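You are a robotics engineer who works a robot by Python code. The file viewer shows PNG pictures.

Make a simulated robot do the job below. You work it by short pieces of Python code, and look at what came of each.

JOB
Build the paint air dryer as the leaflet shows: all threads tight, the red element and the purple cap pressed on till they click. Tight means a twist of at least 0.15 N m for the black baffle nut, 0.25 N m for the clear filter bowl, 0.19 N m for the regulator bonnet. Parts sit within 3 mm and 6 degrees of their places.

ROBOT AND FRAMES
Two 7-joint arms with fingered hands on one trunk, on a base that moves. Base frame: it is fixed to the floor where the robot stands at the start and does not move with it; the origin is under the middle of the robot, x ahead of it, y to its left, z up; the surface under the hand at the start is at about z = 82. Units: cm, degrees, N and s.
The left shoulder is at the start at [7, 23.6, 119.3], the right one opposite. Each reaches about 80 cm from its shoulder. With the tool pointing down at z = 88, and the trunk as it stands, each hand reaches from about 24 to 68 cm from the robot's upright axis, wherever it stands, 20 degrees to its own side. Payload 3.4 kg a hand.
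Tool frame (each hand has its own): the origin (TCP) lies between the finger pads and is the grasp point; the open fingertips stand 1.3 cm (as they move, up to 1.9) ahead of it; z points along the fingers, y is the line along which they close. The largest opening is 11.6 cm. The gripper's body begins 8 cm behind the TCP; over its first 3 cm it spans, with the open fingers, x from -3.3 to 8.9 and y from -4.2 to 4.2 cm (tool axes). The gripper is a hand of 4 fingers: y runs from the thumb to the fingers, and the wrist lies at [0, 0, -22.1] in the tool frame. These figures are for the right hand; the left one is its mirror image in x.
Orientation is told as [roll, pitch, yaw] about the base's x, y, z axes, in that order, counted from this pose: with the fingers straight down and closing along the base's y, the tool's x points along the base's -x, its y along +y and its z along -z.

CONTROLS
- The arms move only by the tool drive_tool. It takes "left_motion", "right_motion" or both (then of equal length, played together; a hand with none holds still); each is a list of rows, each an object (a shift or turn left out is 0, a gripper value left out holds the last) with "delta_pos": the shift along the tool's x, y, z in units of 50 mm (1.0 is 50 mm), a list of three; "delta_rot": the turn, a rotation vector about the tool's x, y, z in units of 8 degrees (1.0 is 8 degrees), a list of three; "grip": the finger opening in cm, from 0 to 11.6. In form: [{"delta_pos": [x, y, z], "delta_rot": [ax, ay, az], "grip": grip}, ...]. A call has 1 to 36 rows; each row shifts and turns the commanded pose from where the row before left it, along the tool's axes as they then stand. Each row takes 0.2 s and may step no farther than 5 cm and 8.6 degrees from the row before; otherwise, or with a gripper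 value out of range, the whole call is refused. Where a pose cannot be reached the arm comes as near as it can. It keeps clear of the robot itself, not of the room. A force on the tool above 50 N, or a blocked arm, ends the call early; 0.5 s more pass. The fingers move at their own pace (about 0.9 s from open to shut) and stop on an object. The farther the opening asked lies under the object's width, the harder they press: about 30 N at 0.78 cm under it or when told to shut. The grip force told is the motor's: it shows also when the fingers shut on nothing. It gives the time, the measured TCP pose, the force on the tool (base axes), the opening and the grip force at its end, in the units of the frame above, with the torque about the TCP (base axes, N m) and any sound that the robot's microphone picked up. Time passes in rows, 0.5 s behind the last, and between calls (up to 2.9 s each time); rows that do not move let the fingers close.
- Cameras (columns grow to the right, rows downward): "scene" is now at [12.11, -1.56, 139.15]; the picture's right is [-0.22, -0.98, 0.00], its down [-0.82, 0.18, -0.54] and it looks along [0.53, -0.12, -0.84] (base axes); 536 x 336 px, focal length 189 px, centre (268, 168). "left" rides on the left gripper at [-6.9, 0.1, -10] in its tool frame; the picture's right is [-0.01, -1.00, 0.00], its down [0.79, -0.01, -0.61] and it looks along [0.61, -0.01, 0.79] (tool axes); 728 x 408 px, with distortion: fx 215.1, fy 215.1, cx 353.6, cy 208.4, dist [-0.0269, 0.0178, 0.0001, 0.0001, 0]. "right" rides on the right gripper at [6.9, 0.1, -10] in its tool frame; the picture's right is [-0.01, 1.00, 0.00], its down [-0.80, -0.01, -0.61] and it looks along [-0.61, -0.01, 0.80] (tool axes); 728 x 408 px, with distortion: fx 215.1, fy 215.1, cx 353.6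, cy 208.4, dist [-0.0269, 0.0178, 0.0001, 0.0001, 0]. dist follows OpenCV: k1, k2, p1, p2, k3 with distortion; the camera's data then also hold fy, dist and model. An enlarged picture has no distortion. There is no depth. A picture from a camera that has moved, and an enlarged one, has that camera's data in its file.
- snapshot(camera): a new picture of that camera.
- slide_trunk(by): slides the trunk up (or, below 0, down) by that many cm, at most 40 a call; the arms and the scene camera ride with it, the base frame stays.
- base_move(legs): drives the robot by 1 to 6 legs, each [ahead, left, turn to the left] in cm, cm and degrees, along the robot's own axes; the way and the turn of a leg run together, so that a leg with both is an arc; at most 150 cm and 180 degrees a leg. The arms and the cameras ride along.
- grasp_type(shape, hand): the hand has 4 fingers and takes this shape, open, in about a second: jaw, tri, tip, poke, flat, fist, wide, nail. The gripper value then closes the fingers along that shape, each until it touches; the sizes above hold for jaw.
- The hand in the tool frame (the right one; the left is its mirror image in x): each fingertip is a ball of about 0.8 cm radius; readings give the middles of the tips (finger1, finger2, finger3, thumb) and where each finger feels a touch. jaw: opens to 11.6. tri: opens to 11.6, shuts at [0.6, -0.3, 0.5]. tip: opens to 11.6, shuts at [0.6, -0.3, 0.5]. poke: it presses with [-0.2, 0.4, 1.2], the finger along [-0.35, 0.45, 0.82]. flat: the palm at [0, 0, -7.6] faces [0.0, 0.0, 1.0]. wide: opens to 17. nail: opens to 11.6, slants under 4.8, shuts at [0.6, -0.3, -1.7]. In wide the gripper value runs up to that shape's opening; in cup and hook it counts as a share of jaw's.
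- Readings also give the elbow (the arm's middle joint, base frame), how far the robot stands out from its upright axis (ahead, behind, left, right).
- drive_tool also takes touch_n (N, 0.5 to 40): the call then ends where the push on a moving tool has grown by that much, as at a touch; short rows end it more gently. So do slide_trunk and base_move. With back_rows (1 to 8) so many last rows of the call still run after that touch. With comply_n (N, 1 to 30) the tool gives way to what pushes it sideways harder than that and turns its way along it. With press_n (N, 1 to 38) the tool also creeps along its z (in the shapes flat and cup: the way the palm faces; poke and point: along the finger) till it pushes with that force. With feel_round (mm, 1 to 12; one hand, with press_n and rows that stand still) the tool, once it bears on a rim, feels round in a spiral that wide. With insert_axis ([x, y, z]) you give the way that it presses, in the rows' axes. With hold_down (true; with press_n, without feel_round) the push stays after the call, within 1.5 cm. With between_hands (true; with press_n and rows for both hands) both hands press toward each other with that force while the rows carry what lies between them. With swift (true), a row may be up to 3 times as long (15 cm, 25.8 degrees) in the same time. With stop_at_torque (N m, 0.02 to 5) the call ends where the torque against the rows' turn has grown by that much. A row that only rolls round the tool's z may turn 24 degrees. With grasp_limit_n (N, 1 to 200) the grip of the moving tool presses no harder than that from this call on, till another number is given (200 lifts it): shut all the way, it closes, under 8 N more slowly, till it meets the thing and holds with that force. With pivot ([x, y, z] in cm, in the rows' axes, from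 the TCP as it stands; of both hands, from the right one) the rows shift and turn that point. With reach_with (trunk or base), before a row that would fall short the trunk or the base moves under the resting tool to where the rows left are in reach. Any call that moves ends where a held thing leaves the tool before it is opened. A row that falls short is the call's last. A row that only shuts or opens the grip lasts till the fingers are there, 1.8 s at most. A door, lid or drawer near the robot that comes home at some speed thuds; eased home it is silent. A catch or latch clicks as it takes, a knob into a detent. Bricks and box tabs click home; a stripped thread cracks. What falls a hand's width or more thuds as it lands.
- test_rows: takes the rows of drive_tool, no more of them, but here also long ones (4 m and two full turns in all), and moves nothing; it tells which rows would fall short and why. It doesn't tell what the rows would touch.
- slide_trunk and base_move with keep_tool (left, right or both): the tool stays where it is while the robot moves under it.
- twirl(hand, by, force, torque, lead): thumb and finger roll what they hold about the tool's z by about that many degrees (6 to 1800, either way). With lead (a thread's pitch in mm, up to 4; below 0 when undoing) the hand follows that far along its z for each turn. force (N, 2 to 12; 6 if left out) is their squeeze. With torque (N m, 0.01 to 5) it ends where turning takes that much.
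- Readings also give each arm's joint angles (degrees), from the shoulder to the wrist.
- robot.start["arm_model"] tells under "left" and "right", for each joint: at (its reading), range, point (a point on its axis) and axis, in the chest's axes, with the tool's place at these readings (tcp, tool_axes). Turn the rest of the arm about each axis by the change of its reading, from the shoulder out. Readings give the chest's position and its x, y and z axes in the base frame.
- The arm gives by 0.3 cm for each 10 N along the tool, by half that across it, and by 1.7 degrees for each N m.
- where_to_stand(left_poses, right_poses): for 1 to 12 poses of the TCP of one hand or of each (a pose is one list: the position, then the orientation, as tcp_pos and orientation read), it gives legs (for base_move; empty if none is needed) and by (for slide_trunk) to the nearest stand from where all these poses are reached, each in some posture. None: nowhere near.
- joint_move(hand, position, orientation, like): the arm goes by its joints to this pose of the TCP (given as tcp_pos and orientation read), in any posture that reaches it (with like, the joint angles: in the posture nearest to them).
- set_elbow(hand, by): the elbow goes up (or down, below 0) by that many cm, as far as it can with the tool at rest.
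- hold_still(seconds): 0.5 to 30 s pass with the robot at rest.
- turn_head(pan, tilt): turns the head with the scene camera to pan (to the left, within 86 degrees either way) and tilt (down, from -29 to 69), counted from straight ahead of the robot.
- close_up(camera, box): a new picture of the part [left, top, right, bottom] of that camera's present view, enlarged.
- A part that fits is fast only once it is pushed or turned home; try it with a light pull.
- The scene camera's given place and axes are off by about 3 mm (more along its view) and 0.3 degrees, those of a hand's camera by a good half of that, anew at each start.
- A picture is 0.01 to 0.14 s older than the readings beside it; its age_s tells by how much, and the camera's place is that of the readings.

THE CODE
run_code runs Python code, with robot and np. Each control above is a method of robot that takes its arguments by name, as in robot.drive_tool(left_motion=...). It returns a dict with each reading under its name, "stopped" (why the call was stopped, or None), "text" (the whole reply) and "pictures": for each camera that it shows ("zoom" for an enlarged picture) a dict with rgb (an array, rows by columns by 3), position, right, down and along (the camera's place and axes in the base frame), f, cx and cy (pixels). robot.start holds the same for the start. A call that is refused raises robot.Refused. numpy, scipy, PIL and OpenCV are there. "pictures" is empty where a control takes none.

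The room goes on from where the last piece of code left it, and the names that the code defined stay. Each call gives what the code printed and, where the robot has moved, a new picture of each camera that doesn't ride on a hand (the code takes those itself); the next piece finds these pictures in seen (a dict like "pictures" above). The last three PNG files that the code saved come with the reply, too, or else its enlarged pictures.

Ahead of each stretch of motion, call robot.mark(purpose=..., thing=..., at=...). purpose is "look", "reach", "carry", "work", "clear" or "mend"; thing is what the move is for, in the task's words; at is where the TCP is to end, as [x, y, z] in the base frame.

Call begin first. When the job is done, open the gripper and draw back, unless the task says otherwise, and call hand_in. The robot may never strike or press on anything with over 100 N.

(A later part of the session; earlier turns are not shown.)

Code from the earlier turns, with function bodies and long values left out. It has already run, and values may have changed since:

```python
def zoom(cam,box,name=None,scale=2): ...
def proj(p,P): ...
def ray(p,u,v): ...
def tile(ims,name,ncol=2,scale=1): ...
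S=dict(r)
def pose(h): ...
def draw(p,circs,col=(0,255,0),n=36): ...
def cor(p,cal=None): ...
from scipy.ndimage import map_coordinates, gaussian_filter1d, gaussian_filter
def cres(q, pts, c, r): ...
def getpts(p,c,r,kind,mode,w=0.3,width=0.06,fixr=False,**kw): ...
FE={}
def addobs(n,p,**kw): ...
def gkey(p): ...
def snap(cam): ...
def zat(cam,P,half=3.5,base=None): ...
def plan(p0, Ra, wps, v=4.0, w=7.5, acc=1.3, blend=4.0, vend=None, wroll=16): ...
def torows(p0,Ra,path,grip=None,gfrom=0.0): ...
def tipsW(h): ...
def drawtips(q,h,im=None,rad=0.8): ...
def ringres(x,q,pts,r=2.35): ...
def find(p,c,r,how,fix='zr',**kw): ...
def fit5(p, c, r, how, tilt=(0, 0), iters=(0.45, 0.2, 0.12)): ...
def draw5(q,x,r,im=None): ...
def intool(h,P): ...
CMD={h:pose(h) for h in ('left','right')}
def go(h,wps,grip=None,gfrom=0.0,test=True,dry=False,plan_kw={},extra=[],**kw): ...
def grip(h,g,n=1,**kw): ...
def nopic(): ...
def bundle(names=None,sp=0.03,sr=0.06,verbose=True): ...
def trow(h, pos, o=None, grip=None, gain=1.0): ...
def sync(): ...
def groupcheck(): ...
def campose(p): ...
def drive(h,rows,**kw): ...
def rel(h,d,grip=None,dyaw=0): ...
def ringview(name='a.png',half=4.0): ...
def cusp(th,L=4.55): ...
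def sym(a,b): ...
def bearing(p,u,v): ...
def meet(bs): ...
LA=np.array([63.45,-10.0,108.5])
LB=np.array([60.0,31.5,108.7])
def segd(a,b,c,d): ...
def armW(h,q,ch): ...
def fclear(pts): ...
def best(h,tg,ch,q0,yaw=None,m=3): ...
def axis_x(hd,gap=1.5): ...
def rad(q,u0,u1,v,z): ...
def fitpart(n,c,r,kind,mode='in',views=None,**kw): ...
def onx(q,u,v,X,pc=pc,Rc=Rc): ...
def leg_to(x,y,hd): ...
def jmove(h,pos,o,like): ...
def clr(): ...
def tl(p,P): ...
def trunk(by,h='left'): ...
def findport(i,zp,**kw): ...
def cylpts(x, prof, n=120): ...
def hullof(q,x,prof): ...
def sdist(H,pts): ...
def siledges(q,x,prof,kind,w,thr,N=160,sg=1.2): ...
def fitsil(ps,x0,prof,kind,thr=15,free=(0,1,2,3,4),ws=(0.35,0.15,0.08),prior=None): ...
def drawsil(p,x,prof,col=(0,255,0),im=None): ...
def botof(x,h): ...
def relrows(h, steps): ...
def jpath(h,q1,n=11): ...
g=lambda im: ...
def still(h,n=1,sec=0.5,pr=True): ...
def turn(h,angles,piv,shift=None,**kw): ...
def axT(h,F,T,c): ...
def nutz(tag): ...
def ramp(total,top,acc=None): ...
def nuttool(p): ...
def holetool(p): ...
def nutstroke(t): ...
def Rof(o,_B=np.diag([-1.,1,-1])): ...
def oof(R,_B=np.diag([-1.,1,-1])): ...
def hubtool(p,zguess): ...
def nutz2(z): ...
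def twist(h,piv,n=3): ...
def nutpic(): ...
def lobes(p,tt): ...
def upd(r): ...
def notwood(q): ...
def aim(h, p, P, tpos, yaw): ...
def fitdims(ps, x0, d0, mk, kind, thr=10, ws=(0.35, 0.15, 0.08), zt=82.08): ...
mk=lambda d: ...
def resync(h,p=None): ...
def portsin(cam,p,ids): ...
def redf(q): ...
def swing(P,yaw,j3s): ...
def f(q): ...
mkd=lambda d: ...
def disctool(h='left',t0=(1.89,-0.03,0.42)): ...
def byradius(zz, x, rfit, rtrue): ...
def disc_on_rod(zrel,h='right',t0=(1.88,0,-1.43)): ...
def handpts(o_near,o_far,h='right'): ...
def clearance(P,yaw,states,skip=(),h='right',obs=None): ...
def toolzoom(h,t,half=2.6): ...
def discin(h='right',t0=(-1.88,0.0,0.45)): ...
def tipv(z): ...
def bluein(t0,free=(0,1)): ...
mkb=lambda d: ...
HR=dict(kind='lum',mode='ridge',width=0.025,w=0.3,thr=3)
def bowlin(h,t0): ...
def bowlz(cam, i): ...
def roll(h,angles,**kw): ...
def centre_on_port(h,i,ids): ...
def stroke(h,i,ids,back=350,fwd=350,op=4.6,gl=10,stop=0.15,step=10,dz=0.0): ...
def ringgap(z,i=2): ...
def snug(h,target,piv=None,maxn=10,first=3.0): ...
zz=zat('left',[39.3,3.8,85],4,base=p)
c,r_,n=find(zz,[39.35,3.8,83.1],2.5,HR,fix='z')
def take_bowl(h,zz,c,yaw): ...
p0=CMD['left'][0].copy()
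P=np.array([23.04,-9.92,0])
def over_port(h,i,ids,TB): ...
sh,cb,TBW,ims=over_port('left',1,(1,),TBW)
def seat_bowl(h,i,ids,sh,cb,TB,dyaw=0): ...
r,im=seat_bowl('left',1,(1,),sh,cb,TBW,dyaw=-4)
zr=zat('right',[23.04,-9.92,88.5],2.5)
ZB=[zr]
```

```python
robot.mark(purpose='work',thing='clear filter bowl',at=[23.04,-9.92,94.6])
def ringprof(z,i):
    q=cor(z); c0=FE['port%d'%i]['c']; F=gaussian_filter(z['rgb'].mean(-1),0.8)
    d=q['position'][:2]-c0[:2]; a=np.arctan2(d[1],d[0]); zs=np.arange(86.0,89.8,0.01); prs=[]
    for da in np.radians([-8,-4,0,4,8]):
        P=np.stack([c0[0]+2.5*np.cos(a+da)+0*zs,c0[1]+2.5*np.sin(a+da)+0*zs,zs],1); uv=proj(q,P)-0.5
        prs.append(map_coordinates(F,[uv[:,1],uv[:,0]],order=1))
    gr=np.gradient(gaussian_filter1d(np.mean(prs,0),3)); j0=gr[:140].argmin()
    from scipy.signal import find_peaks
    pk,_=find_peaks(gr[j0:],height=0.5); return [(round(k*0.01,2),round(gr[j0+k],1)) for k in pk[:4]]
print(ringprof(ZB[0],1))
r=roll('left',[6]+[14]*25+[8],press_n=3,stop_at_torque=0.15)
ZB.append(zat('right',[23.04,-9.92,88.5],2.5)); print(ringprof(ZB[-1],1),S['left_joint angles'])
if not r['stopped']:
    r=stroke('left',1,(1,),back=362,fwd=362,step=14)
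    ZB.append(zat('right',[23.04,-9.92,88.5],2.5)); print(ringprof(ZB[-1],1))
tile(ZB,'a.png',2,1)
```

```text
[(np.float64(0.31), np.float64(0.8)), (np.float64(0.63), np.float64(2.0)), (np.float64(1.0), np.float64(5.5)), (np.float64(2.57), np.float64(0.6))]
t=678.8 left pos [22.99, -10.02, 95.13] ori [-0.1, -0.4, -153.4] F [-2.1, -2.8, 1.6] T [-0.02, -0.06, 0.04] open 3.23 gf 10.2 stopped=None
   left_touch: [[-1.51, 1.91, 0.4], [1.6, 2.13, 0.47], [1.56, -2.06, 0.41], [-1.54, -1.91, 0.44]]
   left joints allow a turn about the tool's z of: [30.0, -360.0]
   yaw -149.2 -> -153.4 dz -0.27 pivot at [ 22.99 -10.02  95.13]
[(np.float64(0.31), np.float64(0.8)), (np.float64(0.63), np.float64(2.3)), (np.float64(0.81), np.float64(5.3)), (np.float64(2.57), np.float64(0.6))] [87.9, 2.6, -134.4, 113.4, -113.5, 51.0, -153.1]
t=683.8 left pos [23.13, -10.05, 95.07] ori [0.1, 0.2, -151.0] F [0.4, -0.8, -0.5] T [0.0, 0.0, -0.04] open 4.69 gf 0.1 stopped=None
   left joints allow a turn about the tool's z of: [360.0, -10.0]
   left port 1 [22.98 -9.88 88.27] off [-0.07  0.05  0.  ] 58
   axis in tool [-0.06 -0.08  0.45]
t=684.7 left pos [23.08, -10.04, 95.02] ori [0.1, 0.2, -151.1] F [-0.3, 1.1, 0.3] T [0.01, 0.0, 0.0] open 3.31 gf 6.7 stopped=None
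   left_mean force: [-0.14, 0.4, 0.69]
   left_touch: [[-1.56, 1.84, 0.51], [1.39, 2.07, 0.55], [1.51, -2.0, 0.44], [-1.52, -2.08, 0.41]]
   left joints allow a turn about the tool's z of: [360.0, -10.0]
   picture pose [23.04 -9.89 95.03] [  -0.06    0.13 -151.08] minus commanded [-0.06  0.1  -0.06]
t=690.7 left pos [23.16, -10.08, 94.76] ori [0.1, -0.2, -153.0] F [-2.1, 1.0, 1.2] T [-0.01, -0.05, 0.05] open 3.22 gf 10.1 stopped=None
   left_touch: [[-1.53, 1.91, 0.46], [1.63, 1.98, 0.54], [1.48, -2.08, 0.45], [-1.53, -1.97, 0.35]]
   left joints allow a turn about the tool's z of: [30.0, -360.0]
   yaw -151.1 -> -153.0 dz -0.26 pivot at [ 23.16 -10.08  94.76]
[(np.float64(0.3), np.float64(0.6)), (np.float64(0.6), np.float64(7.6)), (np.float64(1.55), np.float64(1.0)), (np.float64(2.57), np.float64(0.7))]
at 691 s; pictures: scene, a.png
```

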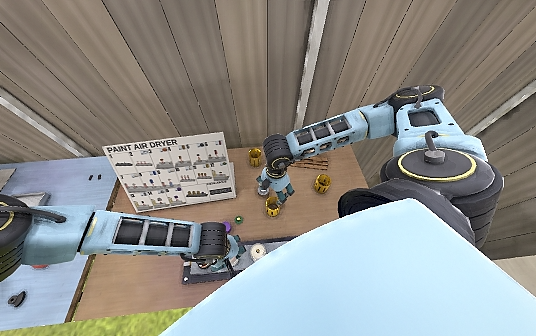

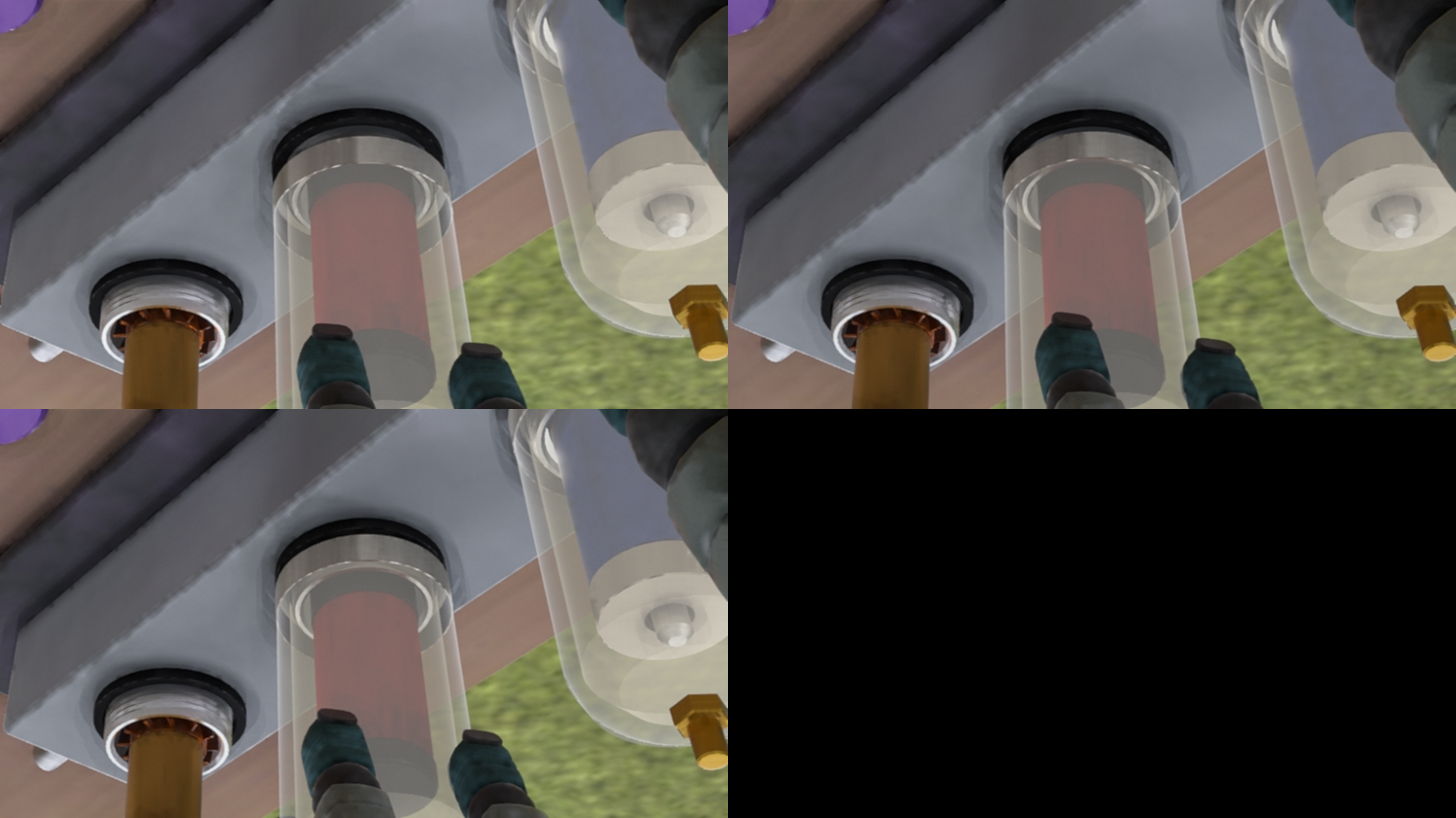

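```python
r=stroke('left',1,(1,),back=366,fwd=270,step=12,gl=6.5)
if not r['stopped']:
    r=roll('left',[3]+[4]*28+[2],stop_at_torque=0.15)
ZB.append(zat('right',[23.04,-9.92,88.5],2.5)); print(ringprof(ZB[-1],1))
tile(ZB[-1:],'a.png',2,1)
```

```text
t=695.7 left pos [23.17, -10.09, 94.72] ori [0.0, 0.0, -147.1] F [0.3, 0.1, -0.3] T [0.02, 0.0, -0.02] open 4.58 gf 0.0 stopped=None
   left joints allow a turn about the tool's z of: [360.0, -10.0]
   left port 1 [22.99 -9.89 88.27] off [-0.06  0.04  0.  ] 53
   axis in tool [-0.04 -0.07  0.45]
t=696.5 left pos [23.18, -10.07, 94.72] ori [-0.1, -0.2, -147.2] F [-0.9, 0.5, -0.3] T [0.0, 0.05, 0.04] open 3.26 gf 6.7 stopped=None
   left_mean force: [-0.48, 0.87, 0.47]
   left_touch: [[-1.41, 2.11, 0.44], [1.5, 1.95, 0.54], [1.39, -2.11, 0.53], [-1.47, -2.02, 0.49]]
   left joints allow a turn about the tool's z of: [360.0, -10.0]
   picture pose [23.05 -9.91 94.73] [  -0.25   -0.25 -147.25] minus commanded [-0.06  0.1   0.  ]
t=701.9 left pos [23.12, -10.0, 94.49] ori [-0.3, 0.0, -57.6] F [-0.1, 0.5, 2.1] T [0.0, 0.01, 0.02] open 3.36 gf 5.2 stopped=None
   left_touch: [[-1.39, 1.97, 0.42], [1.46, 1.98, 0.37], [1.36, -2.1, 0.4], [-1.54, -1.94, 0.41]]
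   left joints allow a turn about the tool's z of: [120.0, -280.0]
   yaw -147.2 -> -57.6 dz -0.23 pivot at [ 23.12 -10.    94.49]
t=708.0 left pos [23.15, -9.95, 94.38] ori [0.0, -0.1, -159.7] F [-1.3, -0.5, 0.8] T [0.0, 0.0, 0.09] open 3.35 gf 6.6 stopped=stopped in row 27 (left hand): the torque grew by the amount asked; the commanded pose is now the measured one
   left_touch: [[-1.5, 2.02, 0.4], [1.53, 2.04, 0.42], [1.46, -1.96, 0.4], [-1.44, -1.98, 0.36]]
   left joints allow a turn about the tool's z of: [20.0, -360.0]
   stopped in row 27 (left hand): the torque grew by the amount asked; the commanded pose is now the measured one
   yaw -57.6 -> -159.7 dz -0.11 pivot at [23.15 -9.95 94.38]
[(np.float64(0.4), np.float64(6.1)), (np.float64(1.31), np.float64(1.7)), (np.float64(1.49), np.float64(0.6)), (np.float64(2.56), np.float64(0.7))]
at 708 s; pictures: scene, a.png
```

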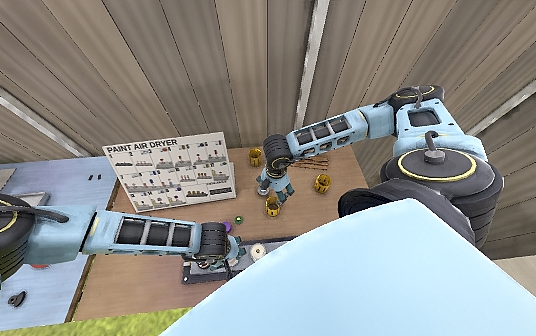

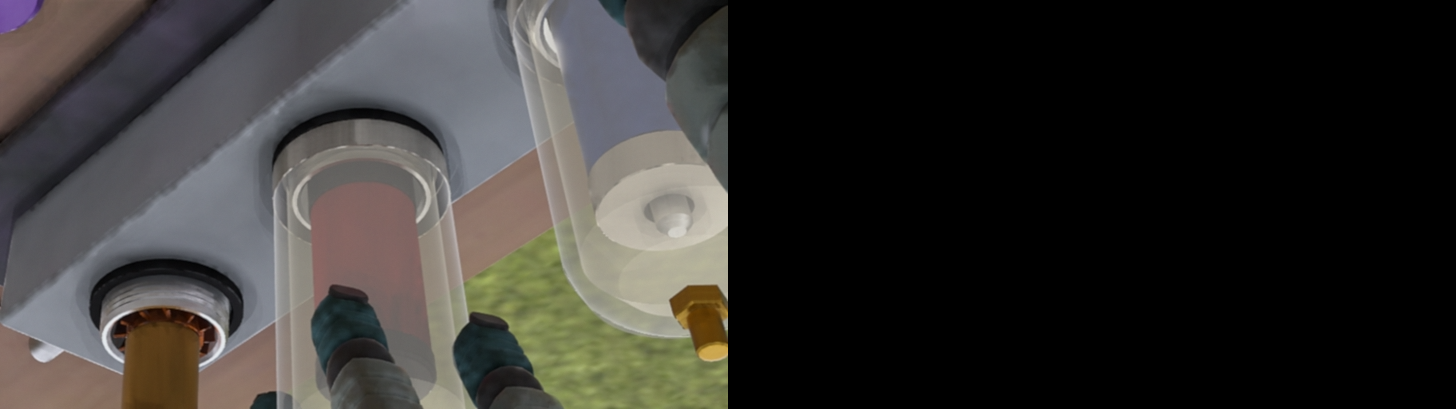

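```python
def snug(h,target,piv=None,maxn=8,first=2.0,lim=None):
    st=first; hist=[]
    for k in range(maxn):
        kw={'pivot':list(piv)} if piv else {}
        if lim: kw['grasp_limit_n']=lim
        r=robot.drive_tool(**{h+'_motion':[{'delta_rot':[0,0,st/16]}]*2},**kw); upd(r)
        T=r[h+'_wrist_torque'][2]; hist.append((round(r[h+'_orientation'][2],1),T)); print('   yaw',r[h+'_orientation'][2],'Tz',T,'F',r[h+'_force'])
        if T>=target: break
        kk=0.11 if len(hist)<2 else np.clip((hist[-1][1]-hist[-2][1])/st,0.04,0.13)
        st=float(np.clip((target+0.04-T)/kk,0.8,4.0))
    CMD[h]=pose(h); F,T=still(h,2); return T[2]
snug('left',0.33,first=2.3,lim=9)
```

```text
yaw -161.7 Tz 0.28 F [-1.9, -1.3, 0.8]
   yaw -162.1 Tz 0.25 F [-1.8, -0.4, 0.6]
   yaw -165.1 Tz 0.41 F [-2.6, 1.8, 0.5]
mean F [-2.07  0.13  1.25] T [-0.015, -0.04, 0.365] [23.15, -9.95, 94.39] [-0.1, -0.3, -165.1]
at 712 s; pictures: scene
```

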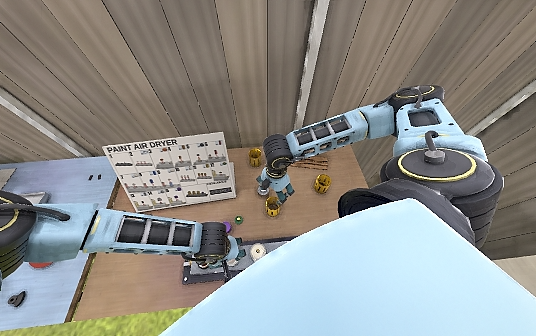

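```python
robot.mark(purpose='clear',thing='clear filter bowl',at=[23.1,-9.9,100])
r=grip('left',5.2); resync('left')
robot.mark(purpose='reach',thing='clear filter bowl',at=[36.4,18.25,89.25])
r=go('left',[(CMD['left'][0]+[0,0,6],215),([29,3,100.5],305),([36.4,18.25,99],385),([36.4,18.25,94.5],410)],plan_kw=dict(v=4,w=8.45,blend=2))
print(S['left_joint angles'])
p=snap('left'); zz=zat('left',[36.4,18.25,85],4,base=p); c,r_,n=find(zz,[36.4,18.25,83.1],2.5,HR,fix='z'); print(c,r_,n,tl(zz,c))
assert n>60 and abs(r_-2.5)<0.04
TBW,im=take_bowl('left',zz,c,50); tile([p,im],'a.png',2,1)
```

```text
t=713.2 left pos [23.06, -9.94, 94.42] ori [-0.1, -0.3, -165.9] F [-0.7, 1.0, 0.6] T [-0.01, 0.01, 0.02] open 5.27 gf 0.1 stopped=None
   left_mean force: [-0.64, 0.15, 0.12]
   left joints allow a turn about the tool's z of: [10.0, -360.0]
   picture pose [23.16 -9.72 94.35] [  -0.33   -0.22 -165.96] minus commanded [ 0.01  0.23 -0.04]
t=719.4 left pos [36.43, 18.17, 94.46] ori [-0.1, 0.3, 49.7] F [-0.1, -0.4, 0.3] T [0.01, 0.04, -0.05] open 5.25 gf 0.0 stopped=None
   left joints allow a turn about the tool's z of: [140.0, -200.0]
   picture pose [36.45 18.17 94.53] [-0.37  0.2  49.8 ] minus commanded [ 0.05 -0.08  0.03]
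[80.1, 30.2, -120.0, 74.0, -88.7, 53.9, -24.4]
[36.64 18.33 83.1 ] 2.5137986095314484 86 [-0.29  0.03 11.42]
t=722.1 left pos [36.73, 18.41, 89.1] ori [-0.1, -0.1, 50.1] F [-0.7, -0.1, 0.0] T [0.01, -0.02, -0.03] open 5.25 gf 0.0 stopped=None
   left joints allow a turn about the tool's z of: [140.0, -200.0]
   measured-commanded [ 0.1   0.08 -0.15]
   picture pose [36.6  18.33 89.23] [-0.26 -0.11 50.12] minus commanded [-0.04  0.   -0.02]
   ring in tool [-0.    0.1   5.99] 86
t=723.3 left pos [36.52, 18.43, 89.13] ori [-0.1, -0.1, 50.1] F [0.5, -0.1, -0.1] T [0.04, -0.01, 0.02] open 3.27 gf 10.1 stopped=None
   left_touch: [[-1.48, 1.93, 0.37], [1.61, 2.01, 0.57], [1.55, -1.99, 0.57], [-1.52, -1.97, 0.43]]
   left joints allow a turn about the tool's z of: [140.0, -200.0]
   measured-commanded [-0.04  0.03 -0.12]
   picture pose [36.6  18.33 89.23] [-0.2  -0.23 50.16] minus commanded [ 0.04 -0.06 -0.01]
[[-1.95, 2.27, 0.35], [1.97, 2.5, 0.5], [1.84, -2.35, 0.51], [-1.89, -2.29, 0.4]]
   ring in tool [-0.04 -0.02  6.01] 79
at 723 s; pictures: scene, a.png
```

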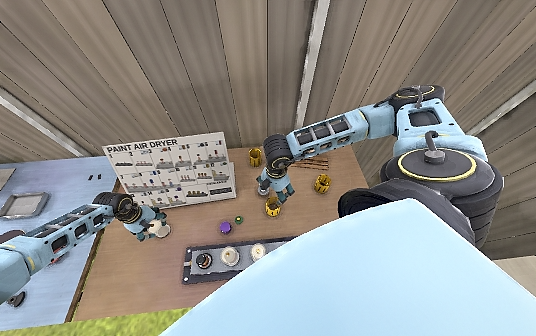

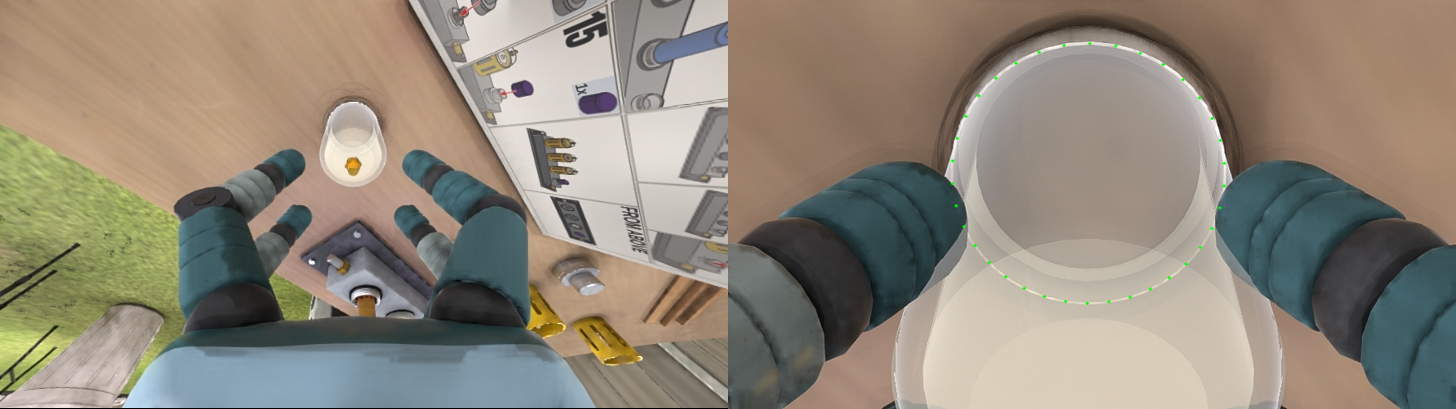

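```python
robot.mark(purpose='carry',thing='clear filter bowl',at=[23.03,-0.43,94.4])
resync('left'); p0=CMD['left'][0].copy(); P=np.array([23.1,-0.43,0])
r=go('left',[(p0+[0,0,9],95),([29,8,101.8],165),(P+[0,0,102],218),(P+[0,0,100.8],226)],plan_kw=dict(v=3.5,w=8.45,acc=1.0,blend=3))
print(S['left_joint angles'])
sh,cb,TBW,ims=over_port('left',0,(0,),TBW)
zr=zat('right',[23.04,-0.43,92],6)
tile(ims+[zr],'a.png',2,1)
```

```text
t=729.6 left pos [23.21, -0.54, 100.73] ori [-0.4, -0.2, -134.1] F [-0.1, -0.4, -0.1] T [0.01, 0.02, 0.0] open 3.19 gf 9.6 stopped=None
   left_touch: [[-1.63, 1.93, 0.44], [1.63, 2.01, 0.46], [1.54, -2.1, 0.4], [-1.53, -2.02, 0.44]]
   left joints allow a turn about the tool's z of: [360.0, -10.0]
   measured-commanded [ 0.11 -0.11 -0.07]
   picture pose [ 23.17  -0.4  100.71] [  -0.5    -0.35 -134.1 ] minus commanded [ 0.07  0.03 -0.09]
[18.5, 32.8, -56.7, 124.8, -145.6, 104.5, 172.4]
   ring [23.15 -0.4  94.7 ] 2.505 71 tool [0.02 0.04 6.01]
   left port 0 [23.05 -0.32 88.28] off [0.01 0.12 0.  ] 48
   mouth [23.14 -0.4  93.7 ] shift [-0.09  0.08  0.  ]
at 730 s; pictures: scene, a.png
```

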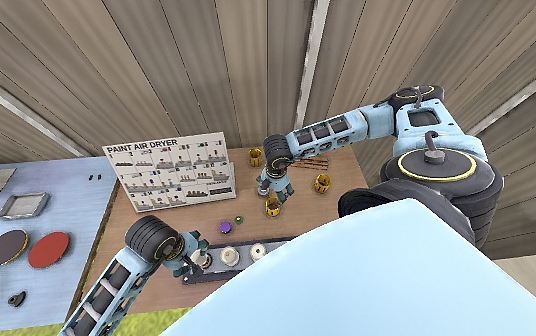

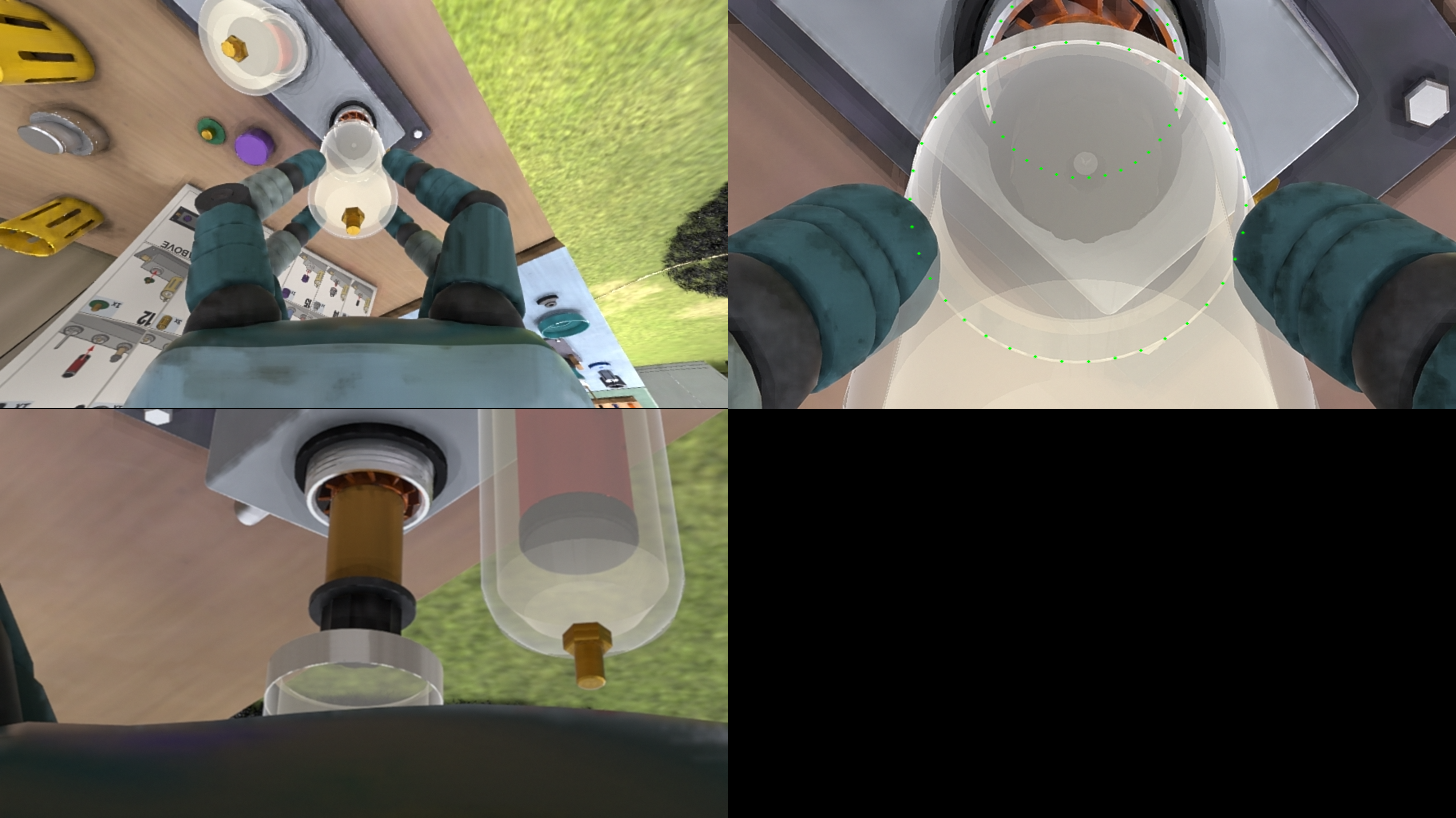

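```python
r,im=seat_bowl('left',0,(0,),sh,cb,TBW,dyaw=-3)
ZB=[zat('right',[23.04,-0.43,88.5],2.5)]; g0=ringprof(ZB[-1],0); print(g0)
assert r['stopped']
robot.mark(purpose='work',thing='clear filter bowl',at=[23.03,-0.43,94.4])
r=roll('left',[6]+[14]*25+[8],press_n=3,stop_at_torque=0.15)
ZB.append(zat('right',[23.04,-0.43,88.5],2.5)); print(ringprof(ZB[-1],0),S['left_joint angles'])
if not r['stopped']:
    r=stroke('left',0,(0,),back=362,fwd=362,step=14)
    ZB.append(zat('right',[23.04,-0.43,88.5],2.5)); print(ringprof(ZB[-1],0))
tile([im]+ZB,'a.png',2,1)
```

```text
t=732.2 left pos [22.99, -0.41, 96.04] ori [-0.1, 0.0, -137.1] F [-0.1, -0.2, -1.4] T [-0.02, -0.02, -0.01] open 3.21 gf 9.9 stopped=None
   left_touch: [[-1.57, 1.78, 0.43], [1.75, 2.06, 0.41], [1.48, -2.01, 0.35], [-1.45, -2.08, 0.37]]
   left joints allow a turn about the tool's z of: [360.0, -20.0]
   picture pose [23.15 -0.41 95.92] [  -0.23   -0.12 -137.01] minus commanded [ 0.14 -0.06 -0.08]
   left port 0 [23.14 -0.42 88.28] off [0.11 0.02 0.  ] 44
   mouth [23.16 -0.41 88.91] shift [-0.02 -0.01  0.  ]
t=734.5 left pos [23.05, -0.41, 95.11] ori [0.0, 0.0, -137.0] F [1.9, -0.1, -1.2] T [0.0, -0.03, -0.02] open 3.27 gf 10.3 stopped=stopped in row 9 (left hand): the force on the tool changed by as much as was asked; the commanded pose now lies on the row's line, as far along as the tool got
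   left_touch: [[-1.67, 1.86, 0.36], [1.73, 2.12, 0.34], [1.5, -2.05, 0.39], [-1.49, -1.99, 0.37]]
   left joints allow a turn about the tool's z of: [360.0, -20.0]
   stopped in row 9 (left hand): the force on the tool changed by as much as was asked; the commanded pose now lies on the row's line, as far along as the tool got
   picture pose [22.87 -0.42 95.14] [  -0.14   -0.04 -137.  ] minus commanded [-0.18 -0.01  0.03]
   down 0.9300000000000068
[(np.float64(0.6), np.float64(1.4)), (np.float64(0.95), np.float64(3.6))]
t=740.5 left pos [22.98, -0.41, 94.91] ori [0.1, 0.0, -141.0] F [-0.3, 0.1, 1.4] T [-0.01, 0.0, 0.06] open 3.23 gf 9.7 stopped=None
   left_touch: [[-1.6, 1.88, 0.37], [1.71, 2.1, 0.45], [1.55, -2.06, 0.38], [-1.48, -1.85, 0.4]]
   left joints allow a turn about the tool's z of: [20.0, -360.0]
   yaw -137.0 -> -141.0 dz -0.2 pivot at [22.98 -0.41 94.91]
[(np.float64(0.59), np.float64(1.9)), (np.float64(0.79), np.float64(7.5)), (np.float64(2.22), np.float64(0.5))] [79.3, 29.7, -126.8, 116.8, -121.2, 58.8, -161.5]
t=745.5 left pos [23.03, -0.49, 94.67] ori [0.1, -0.2, -138.9] F [0.0, 0.6, 0.7] T [0.0, -0.05, -0.01] open 4.70 gf 0.2 stopped=None
   left joints allow a turn about the tool's z of: [360.0, -20.0]
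   left port 0 [22.98 -0.44 88.28] off [-0.06 -0.    0.  ] 57
   axis in tool [0.12 0.07 0.45]
t=746.6 left pos [23.02, -0.51, 94.66] ori [-0.1, -0.1, -139.1] F [-0.8, -0.2, 0.0] T [0.0, -0.01, 0.03] open 3.42 gf 9.4 stopped=None
   left_touch: [[-1.56, 1.93, 0.35], [1.63, 2.17, 0.43], [1.41, -1.99, 0.49], [-1.47, -1.98, 0.34]]
   left joints allow a turn about the tool's z of: [360.0, -20.0]
   picture pose [23.01 -0.41 94.63] [  -0.12   -0.1  -139.14] minus commanded [-0.07  0.04 -0.05]
t=752.7 left pos [23.09, -0.39, 94.41] ori [-0.1, 0.2, -141.0] F [-0.4, -2.5, 0.9] T [-0.02, -0.02, 0.02] open 3.47 gf 10.2 stopped=None
   left_touch: [[-1.51, 1.88, 0.34], [1.64, 1.95, 0.37], [1.46, -1.99, 0.32], [-1.51, -2.01, 0.43]]
   left joints allow a turn about the tool's z of: [20.0, -360.0]
   yaw -139.1 -> -141.0 dz -0.25 pivot at [23.09 -0.39 94.41]
[(np.float64(0.59), np.float64(8.5)), (np.float64(1.56), np.float64(2.1))]
at 753 s; pictures: scene, a.png
```

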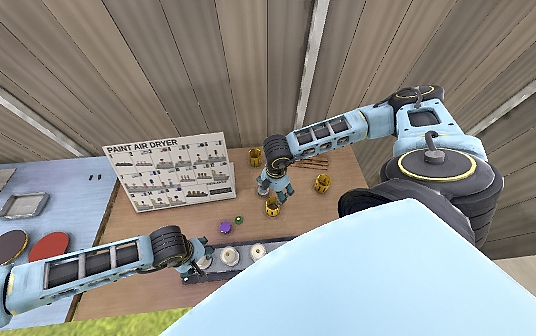

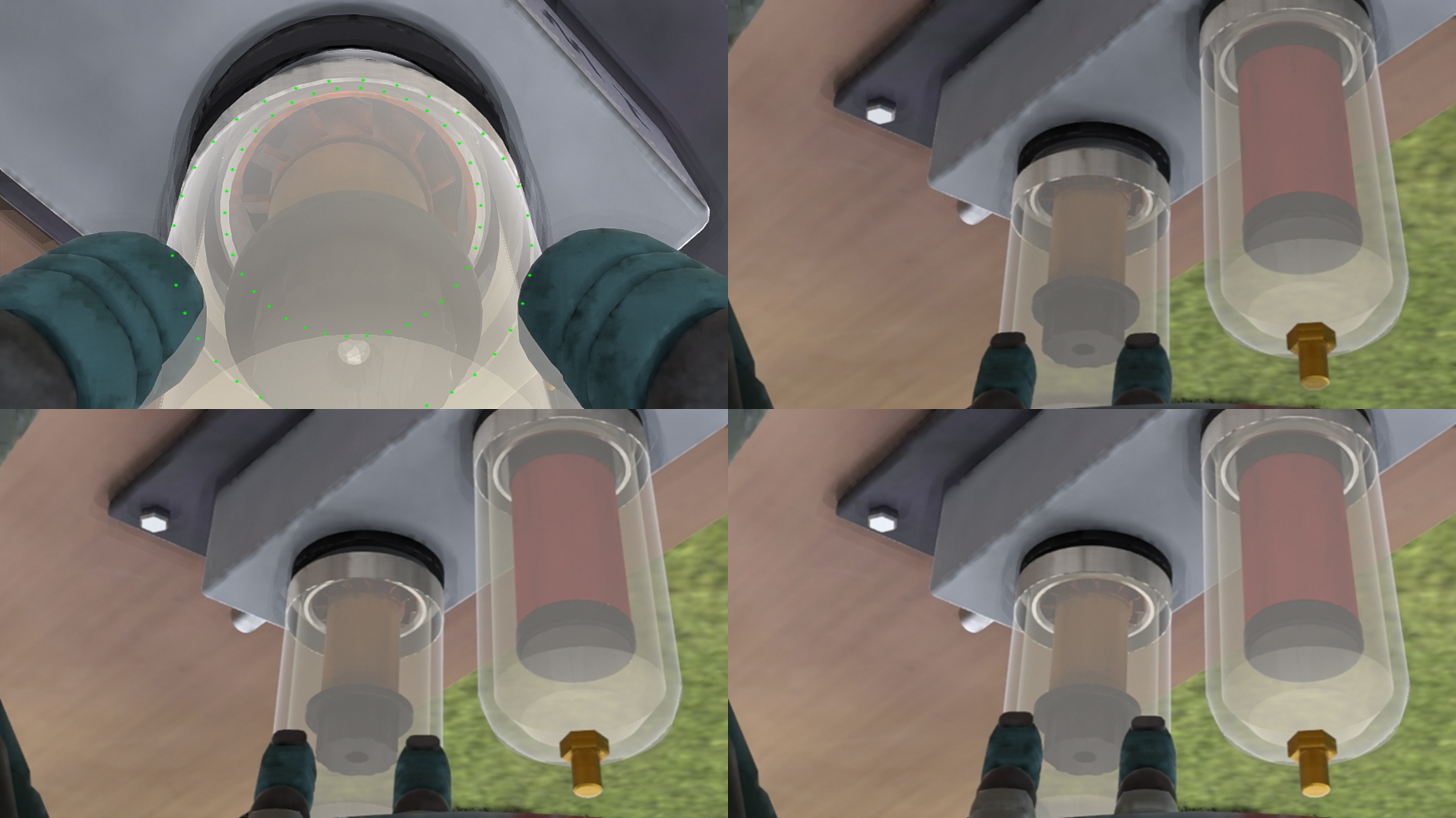

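```python
r=stroke('left',0,(0,),back=368,fwd=300,step=12,gl=6.5)
if not r['stopped']:
    r=roll('left',[3]+[4]*20+[2],stop_at_torque=0.15)
ZB.append(zat('right',[23.04,-0.43,88.5],2.5)); print(ringprof(ZB[-1],0))
if r['stopped']: snug('left',0.33,first=2.8,lim=9)
tile(ZB[-1:],'a.png',1,1)
```

```text
t=757.7 left pos [23.07, -0.27, 94.35] ori [-0.4, 0.1, -132.9] F [-0.9, 0.6, 0.2] T [0.02, 0.01, 0.0] open 4.70 gf 0.0 stopped=None
   left joints allow a turn about the tool's z of: [360.0, -10.0]
   left port 0 [23.01 -0.4  88.28] off [-0.02  0.04  0.  ] 53
   axis in tool [0.   0.08 0.45]
t=758.8 left pos [23.12, -0.39, 94.22] ori [-0.4, 0.2, -133.0] F [0.2, -0.8, 0.2] T [0.08, -0.01, -0.03] open 3.38 gf 6.5 stopped=None
   left_mean force: [-0.08, -0.45, 0.55]
   left_touch: [[-1.37, 2.09, 0.39], [1.54, 2.0, 0.49], [1.42, -2.06, 0.55], [-1.47, -2.0, 0.34]]
   left joints allow a turn about the tool's z of: [360.0, -10.0]
   measured-commanded [ 0.11 -0.08 -0.12]
   picture pose [23.12 -0.42 94.29] [  -0.39    0.25 -133.  ] minus commanded [ 0.1  -0.11 -0.05]
t=764.5 left pos [23.16, -0.55, 94.03] ori [0.0, 0.0, -73.0] F [-0.6, 0.8, 0.2] T [-0.05, -0.04, 0.03] open 3.44 gf 6.6 stopped=None
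   left_touch: [[-1.5, 2.07, 0.46], [1.53, 1.97, 0.4], [1.47, -2.03, 0.35], [-1.53, -1.97, 0.31]]
   left joints allow a turn about the tool's z of: [90.0, -310.0]
   yaw -133.0 -> -73.0 dz -0.19 pivot at [23.16 -0.55 94.03]
t=769.1 left pos [23.16, -0.53, 93.98] ori [-0.2, 0.0, -146.7] F [-0.8, 0.3, 1.0] T [-0.03, -0.05, 0.03] open 3.45 gf 6.6 stopped=stopped in row 20 (left hand): the torque grew by the amount asked; the commanded pose is now the measured one
   left_touch: [[-1.55, 2.0, 0.51], [1.48, 1.99, 0.36], [1.47, -2.03, 0.38], [-1.45, -1.83, 0.45]]
   left joints allow a turn about the tool's z of: [20.0, -360.0]
   stopped in row 20 (left hand): the torque grew by the amount asked; the commanded pose is now the measured one
   yaw -73.0 -> -146.7 dz -0.05 pivot at [23.16 -0.53 93.98]
[(np.float64(0.4), np.float64(7.5)), (np.float64(0.6), np.float64(0.6)), (np.float64(1.41), np.float64(2.0))]
   yaw -149.1 Tz 0.29 F [-0.5, -1.6, -0.5]
   yaw -150.0 Tz 0.32 F [1.9, -1.4, 0.2]
   yaw -151.0 Tz 0.33 F [1.2, -1.9, -0.5]
mean F [ 2.36 -1.19  0.07] T [0.02, -0.02, 0.34] [23.16, -0.51, 94.06] [0.1, 0.2, -151.1]
at 773 s; pictures: scene, a.png
```

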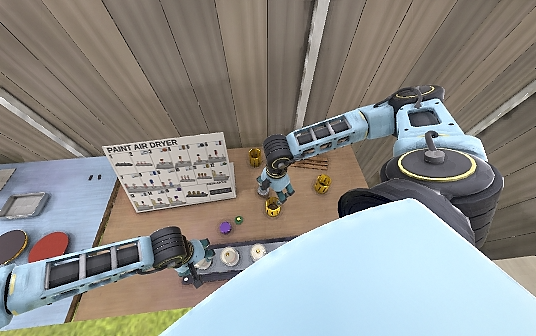

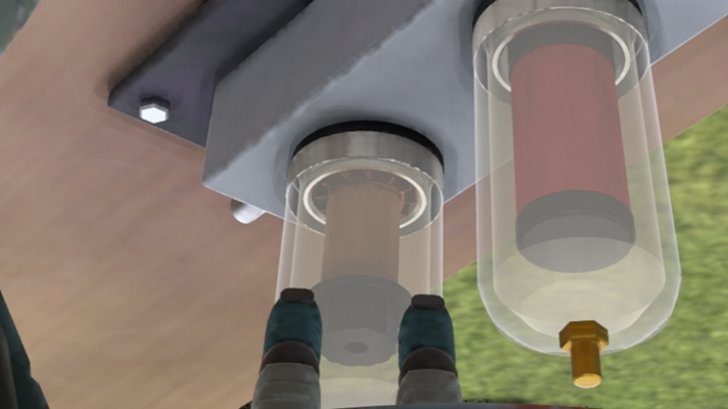

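```python
robot.mark(purpose='clear',thing='clear filter bowl',at=[19,14,104])
r=grip('left',5.2); resync('left')
r=go('left',[(CMD['left'][0]+[0,0,6],215),([19,15,104],262)],grip=3.2,gfrom=0.5,plan_kw=dict(v=4,w=8.4,blend=2))
print(S['left_joint angles'])
p=snap('scene')
ims=[zoom('scene',b) for b in ([128,168,184,203],[160,168,216,203],[184,163,240,198],[134,184,190,219],[160,182,216,217],[186,178,242,213])]
tile(ims,'a.png',2,1.3)
```

```text
t=774.6 left pos [23.11, -0.35, 94.13] ori [0.1, 0.2, -151.7] F [0.1, 0.3, -0.3] T [-0.02, -0.01, -0.01] open 5.14 gf 0.1 stopped=None
   left_mean force: [0.59, -0.17, -0.48]
   left joints allow a turn about the tool's z of: [10.0, -360.0]
   measured-commanded [-0.05  0.16  0.07]
   picture pose [23.03 -0.27 94.04] [  -0.02    0.12 -151.59] minus commanded [-0.13  0.24 -0.02]
t=777.3 left pos [19.01, 15.04, 103.92] ori [-0.1, -0.1, -98.2] F [-1.1, -0.7, -0.4] T [0.02, 0.03, 0.01] open 3.25 gf 0.1 stopped=None
   left joints allow a turn about the tool's z of: [20.0, -330.0]
   picture pose [ 18.92  14.94 103.93] [ -0.19  -0.25 -98.07] minus commanded [-0.08 -0.06 -0.07]
[93.2, 69.6, -123.2, 128.7, -109.0, 66.1, -154.8]
at 777 s; pictures: scene, a.png
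```

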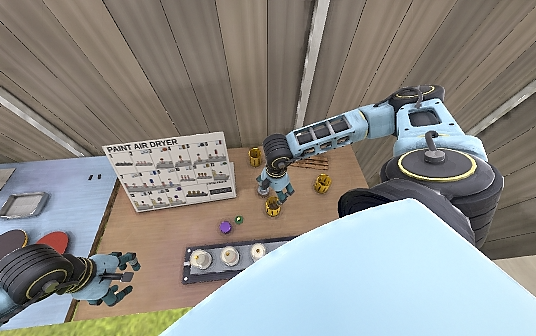

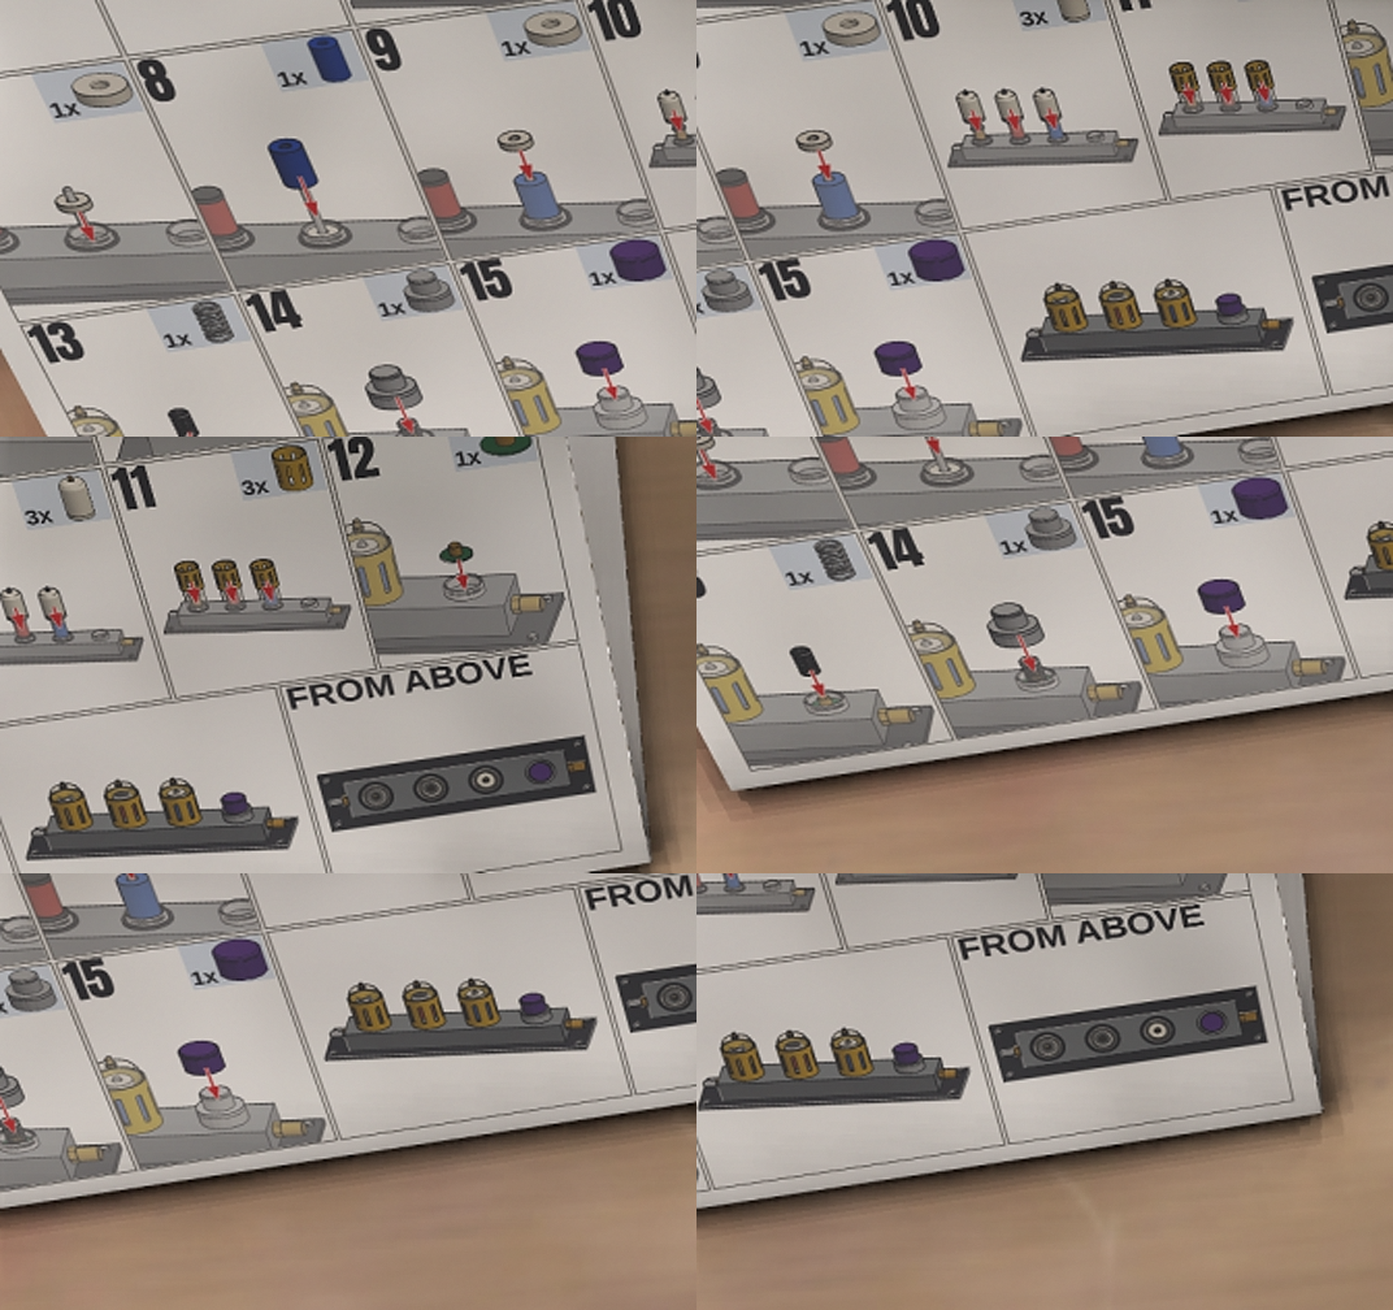

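```python
pl=snap('left'); pr=snap('right'); ps=snap('scene')
# leaflet plane
n_=np.cross(LB-LA,np.array([48.3,-11,82.3])-LA); n_/=np.linalg.norm(n_)
def onleaf(q,u,v):
    q=cor(q); d=ray(q,u,v); d=d[1] if isinstance(d,tuple) else d; return q['position']+d*((LA-q['position'])@n_)/(d@n_)
pts={'s12':onleaf(ps,214,173.5),'s14':onleaf(ps,153.5,202.5),'s15':onleaf(ps,170.5,199.5),'fin':onleaf(ps,194,192.5),'s11':onleaf(ps,207.5,165.5)}
ims=[]
for k,P in pts.items():
    print(k,P,proj(pl,P),proj(pr,P))
for k in ('s12','s15','fin'):
    for cam,pp in (('left',pl),('right',pr)):
        u,v=proj(pp,pts[k])
        if 0<u<728 and 0<v<408: ims.append(zat(cam,pts[k],2.5,base=pp))
ims.append(zat('right',[66.5,-20.5,85.5],5,base=pr)); ims.append(zat('scene',[49.4,-49.4,85.5],5,base=ps))
tile(ims,'a.png',2,1)
```

```text
s12 [54.31 -3.57 93.73] [-1785.87  -803.47] [127.92 229.02]
s14 [47.47 22.84 85.88] [180.87 193.56] [181.28 289.38]
s15 [48.11 16.   85.96] [145.53 153.25] [186.28 273.37]
fin [49.73  6.05 87.28] [40.53 65.05] [186.4 248.1]
s11 [56.15 -1.74 97.17] [-3542.75 -1188.27] [ 69.49 255.74]
at 777 s; pictures: a.png
```

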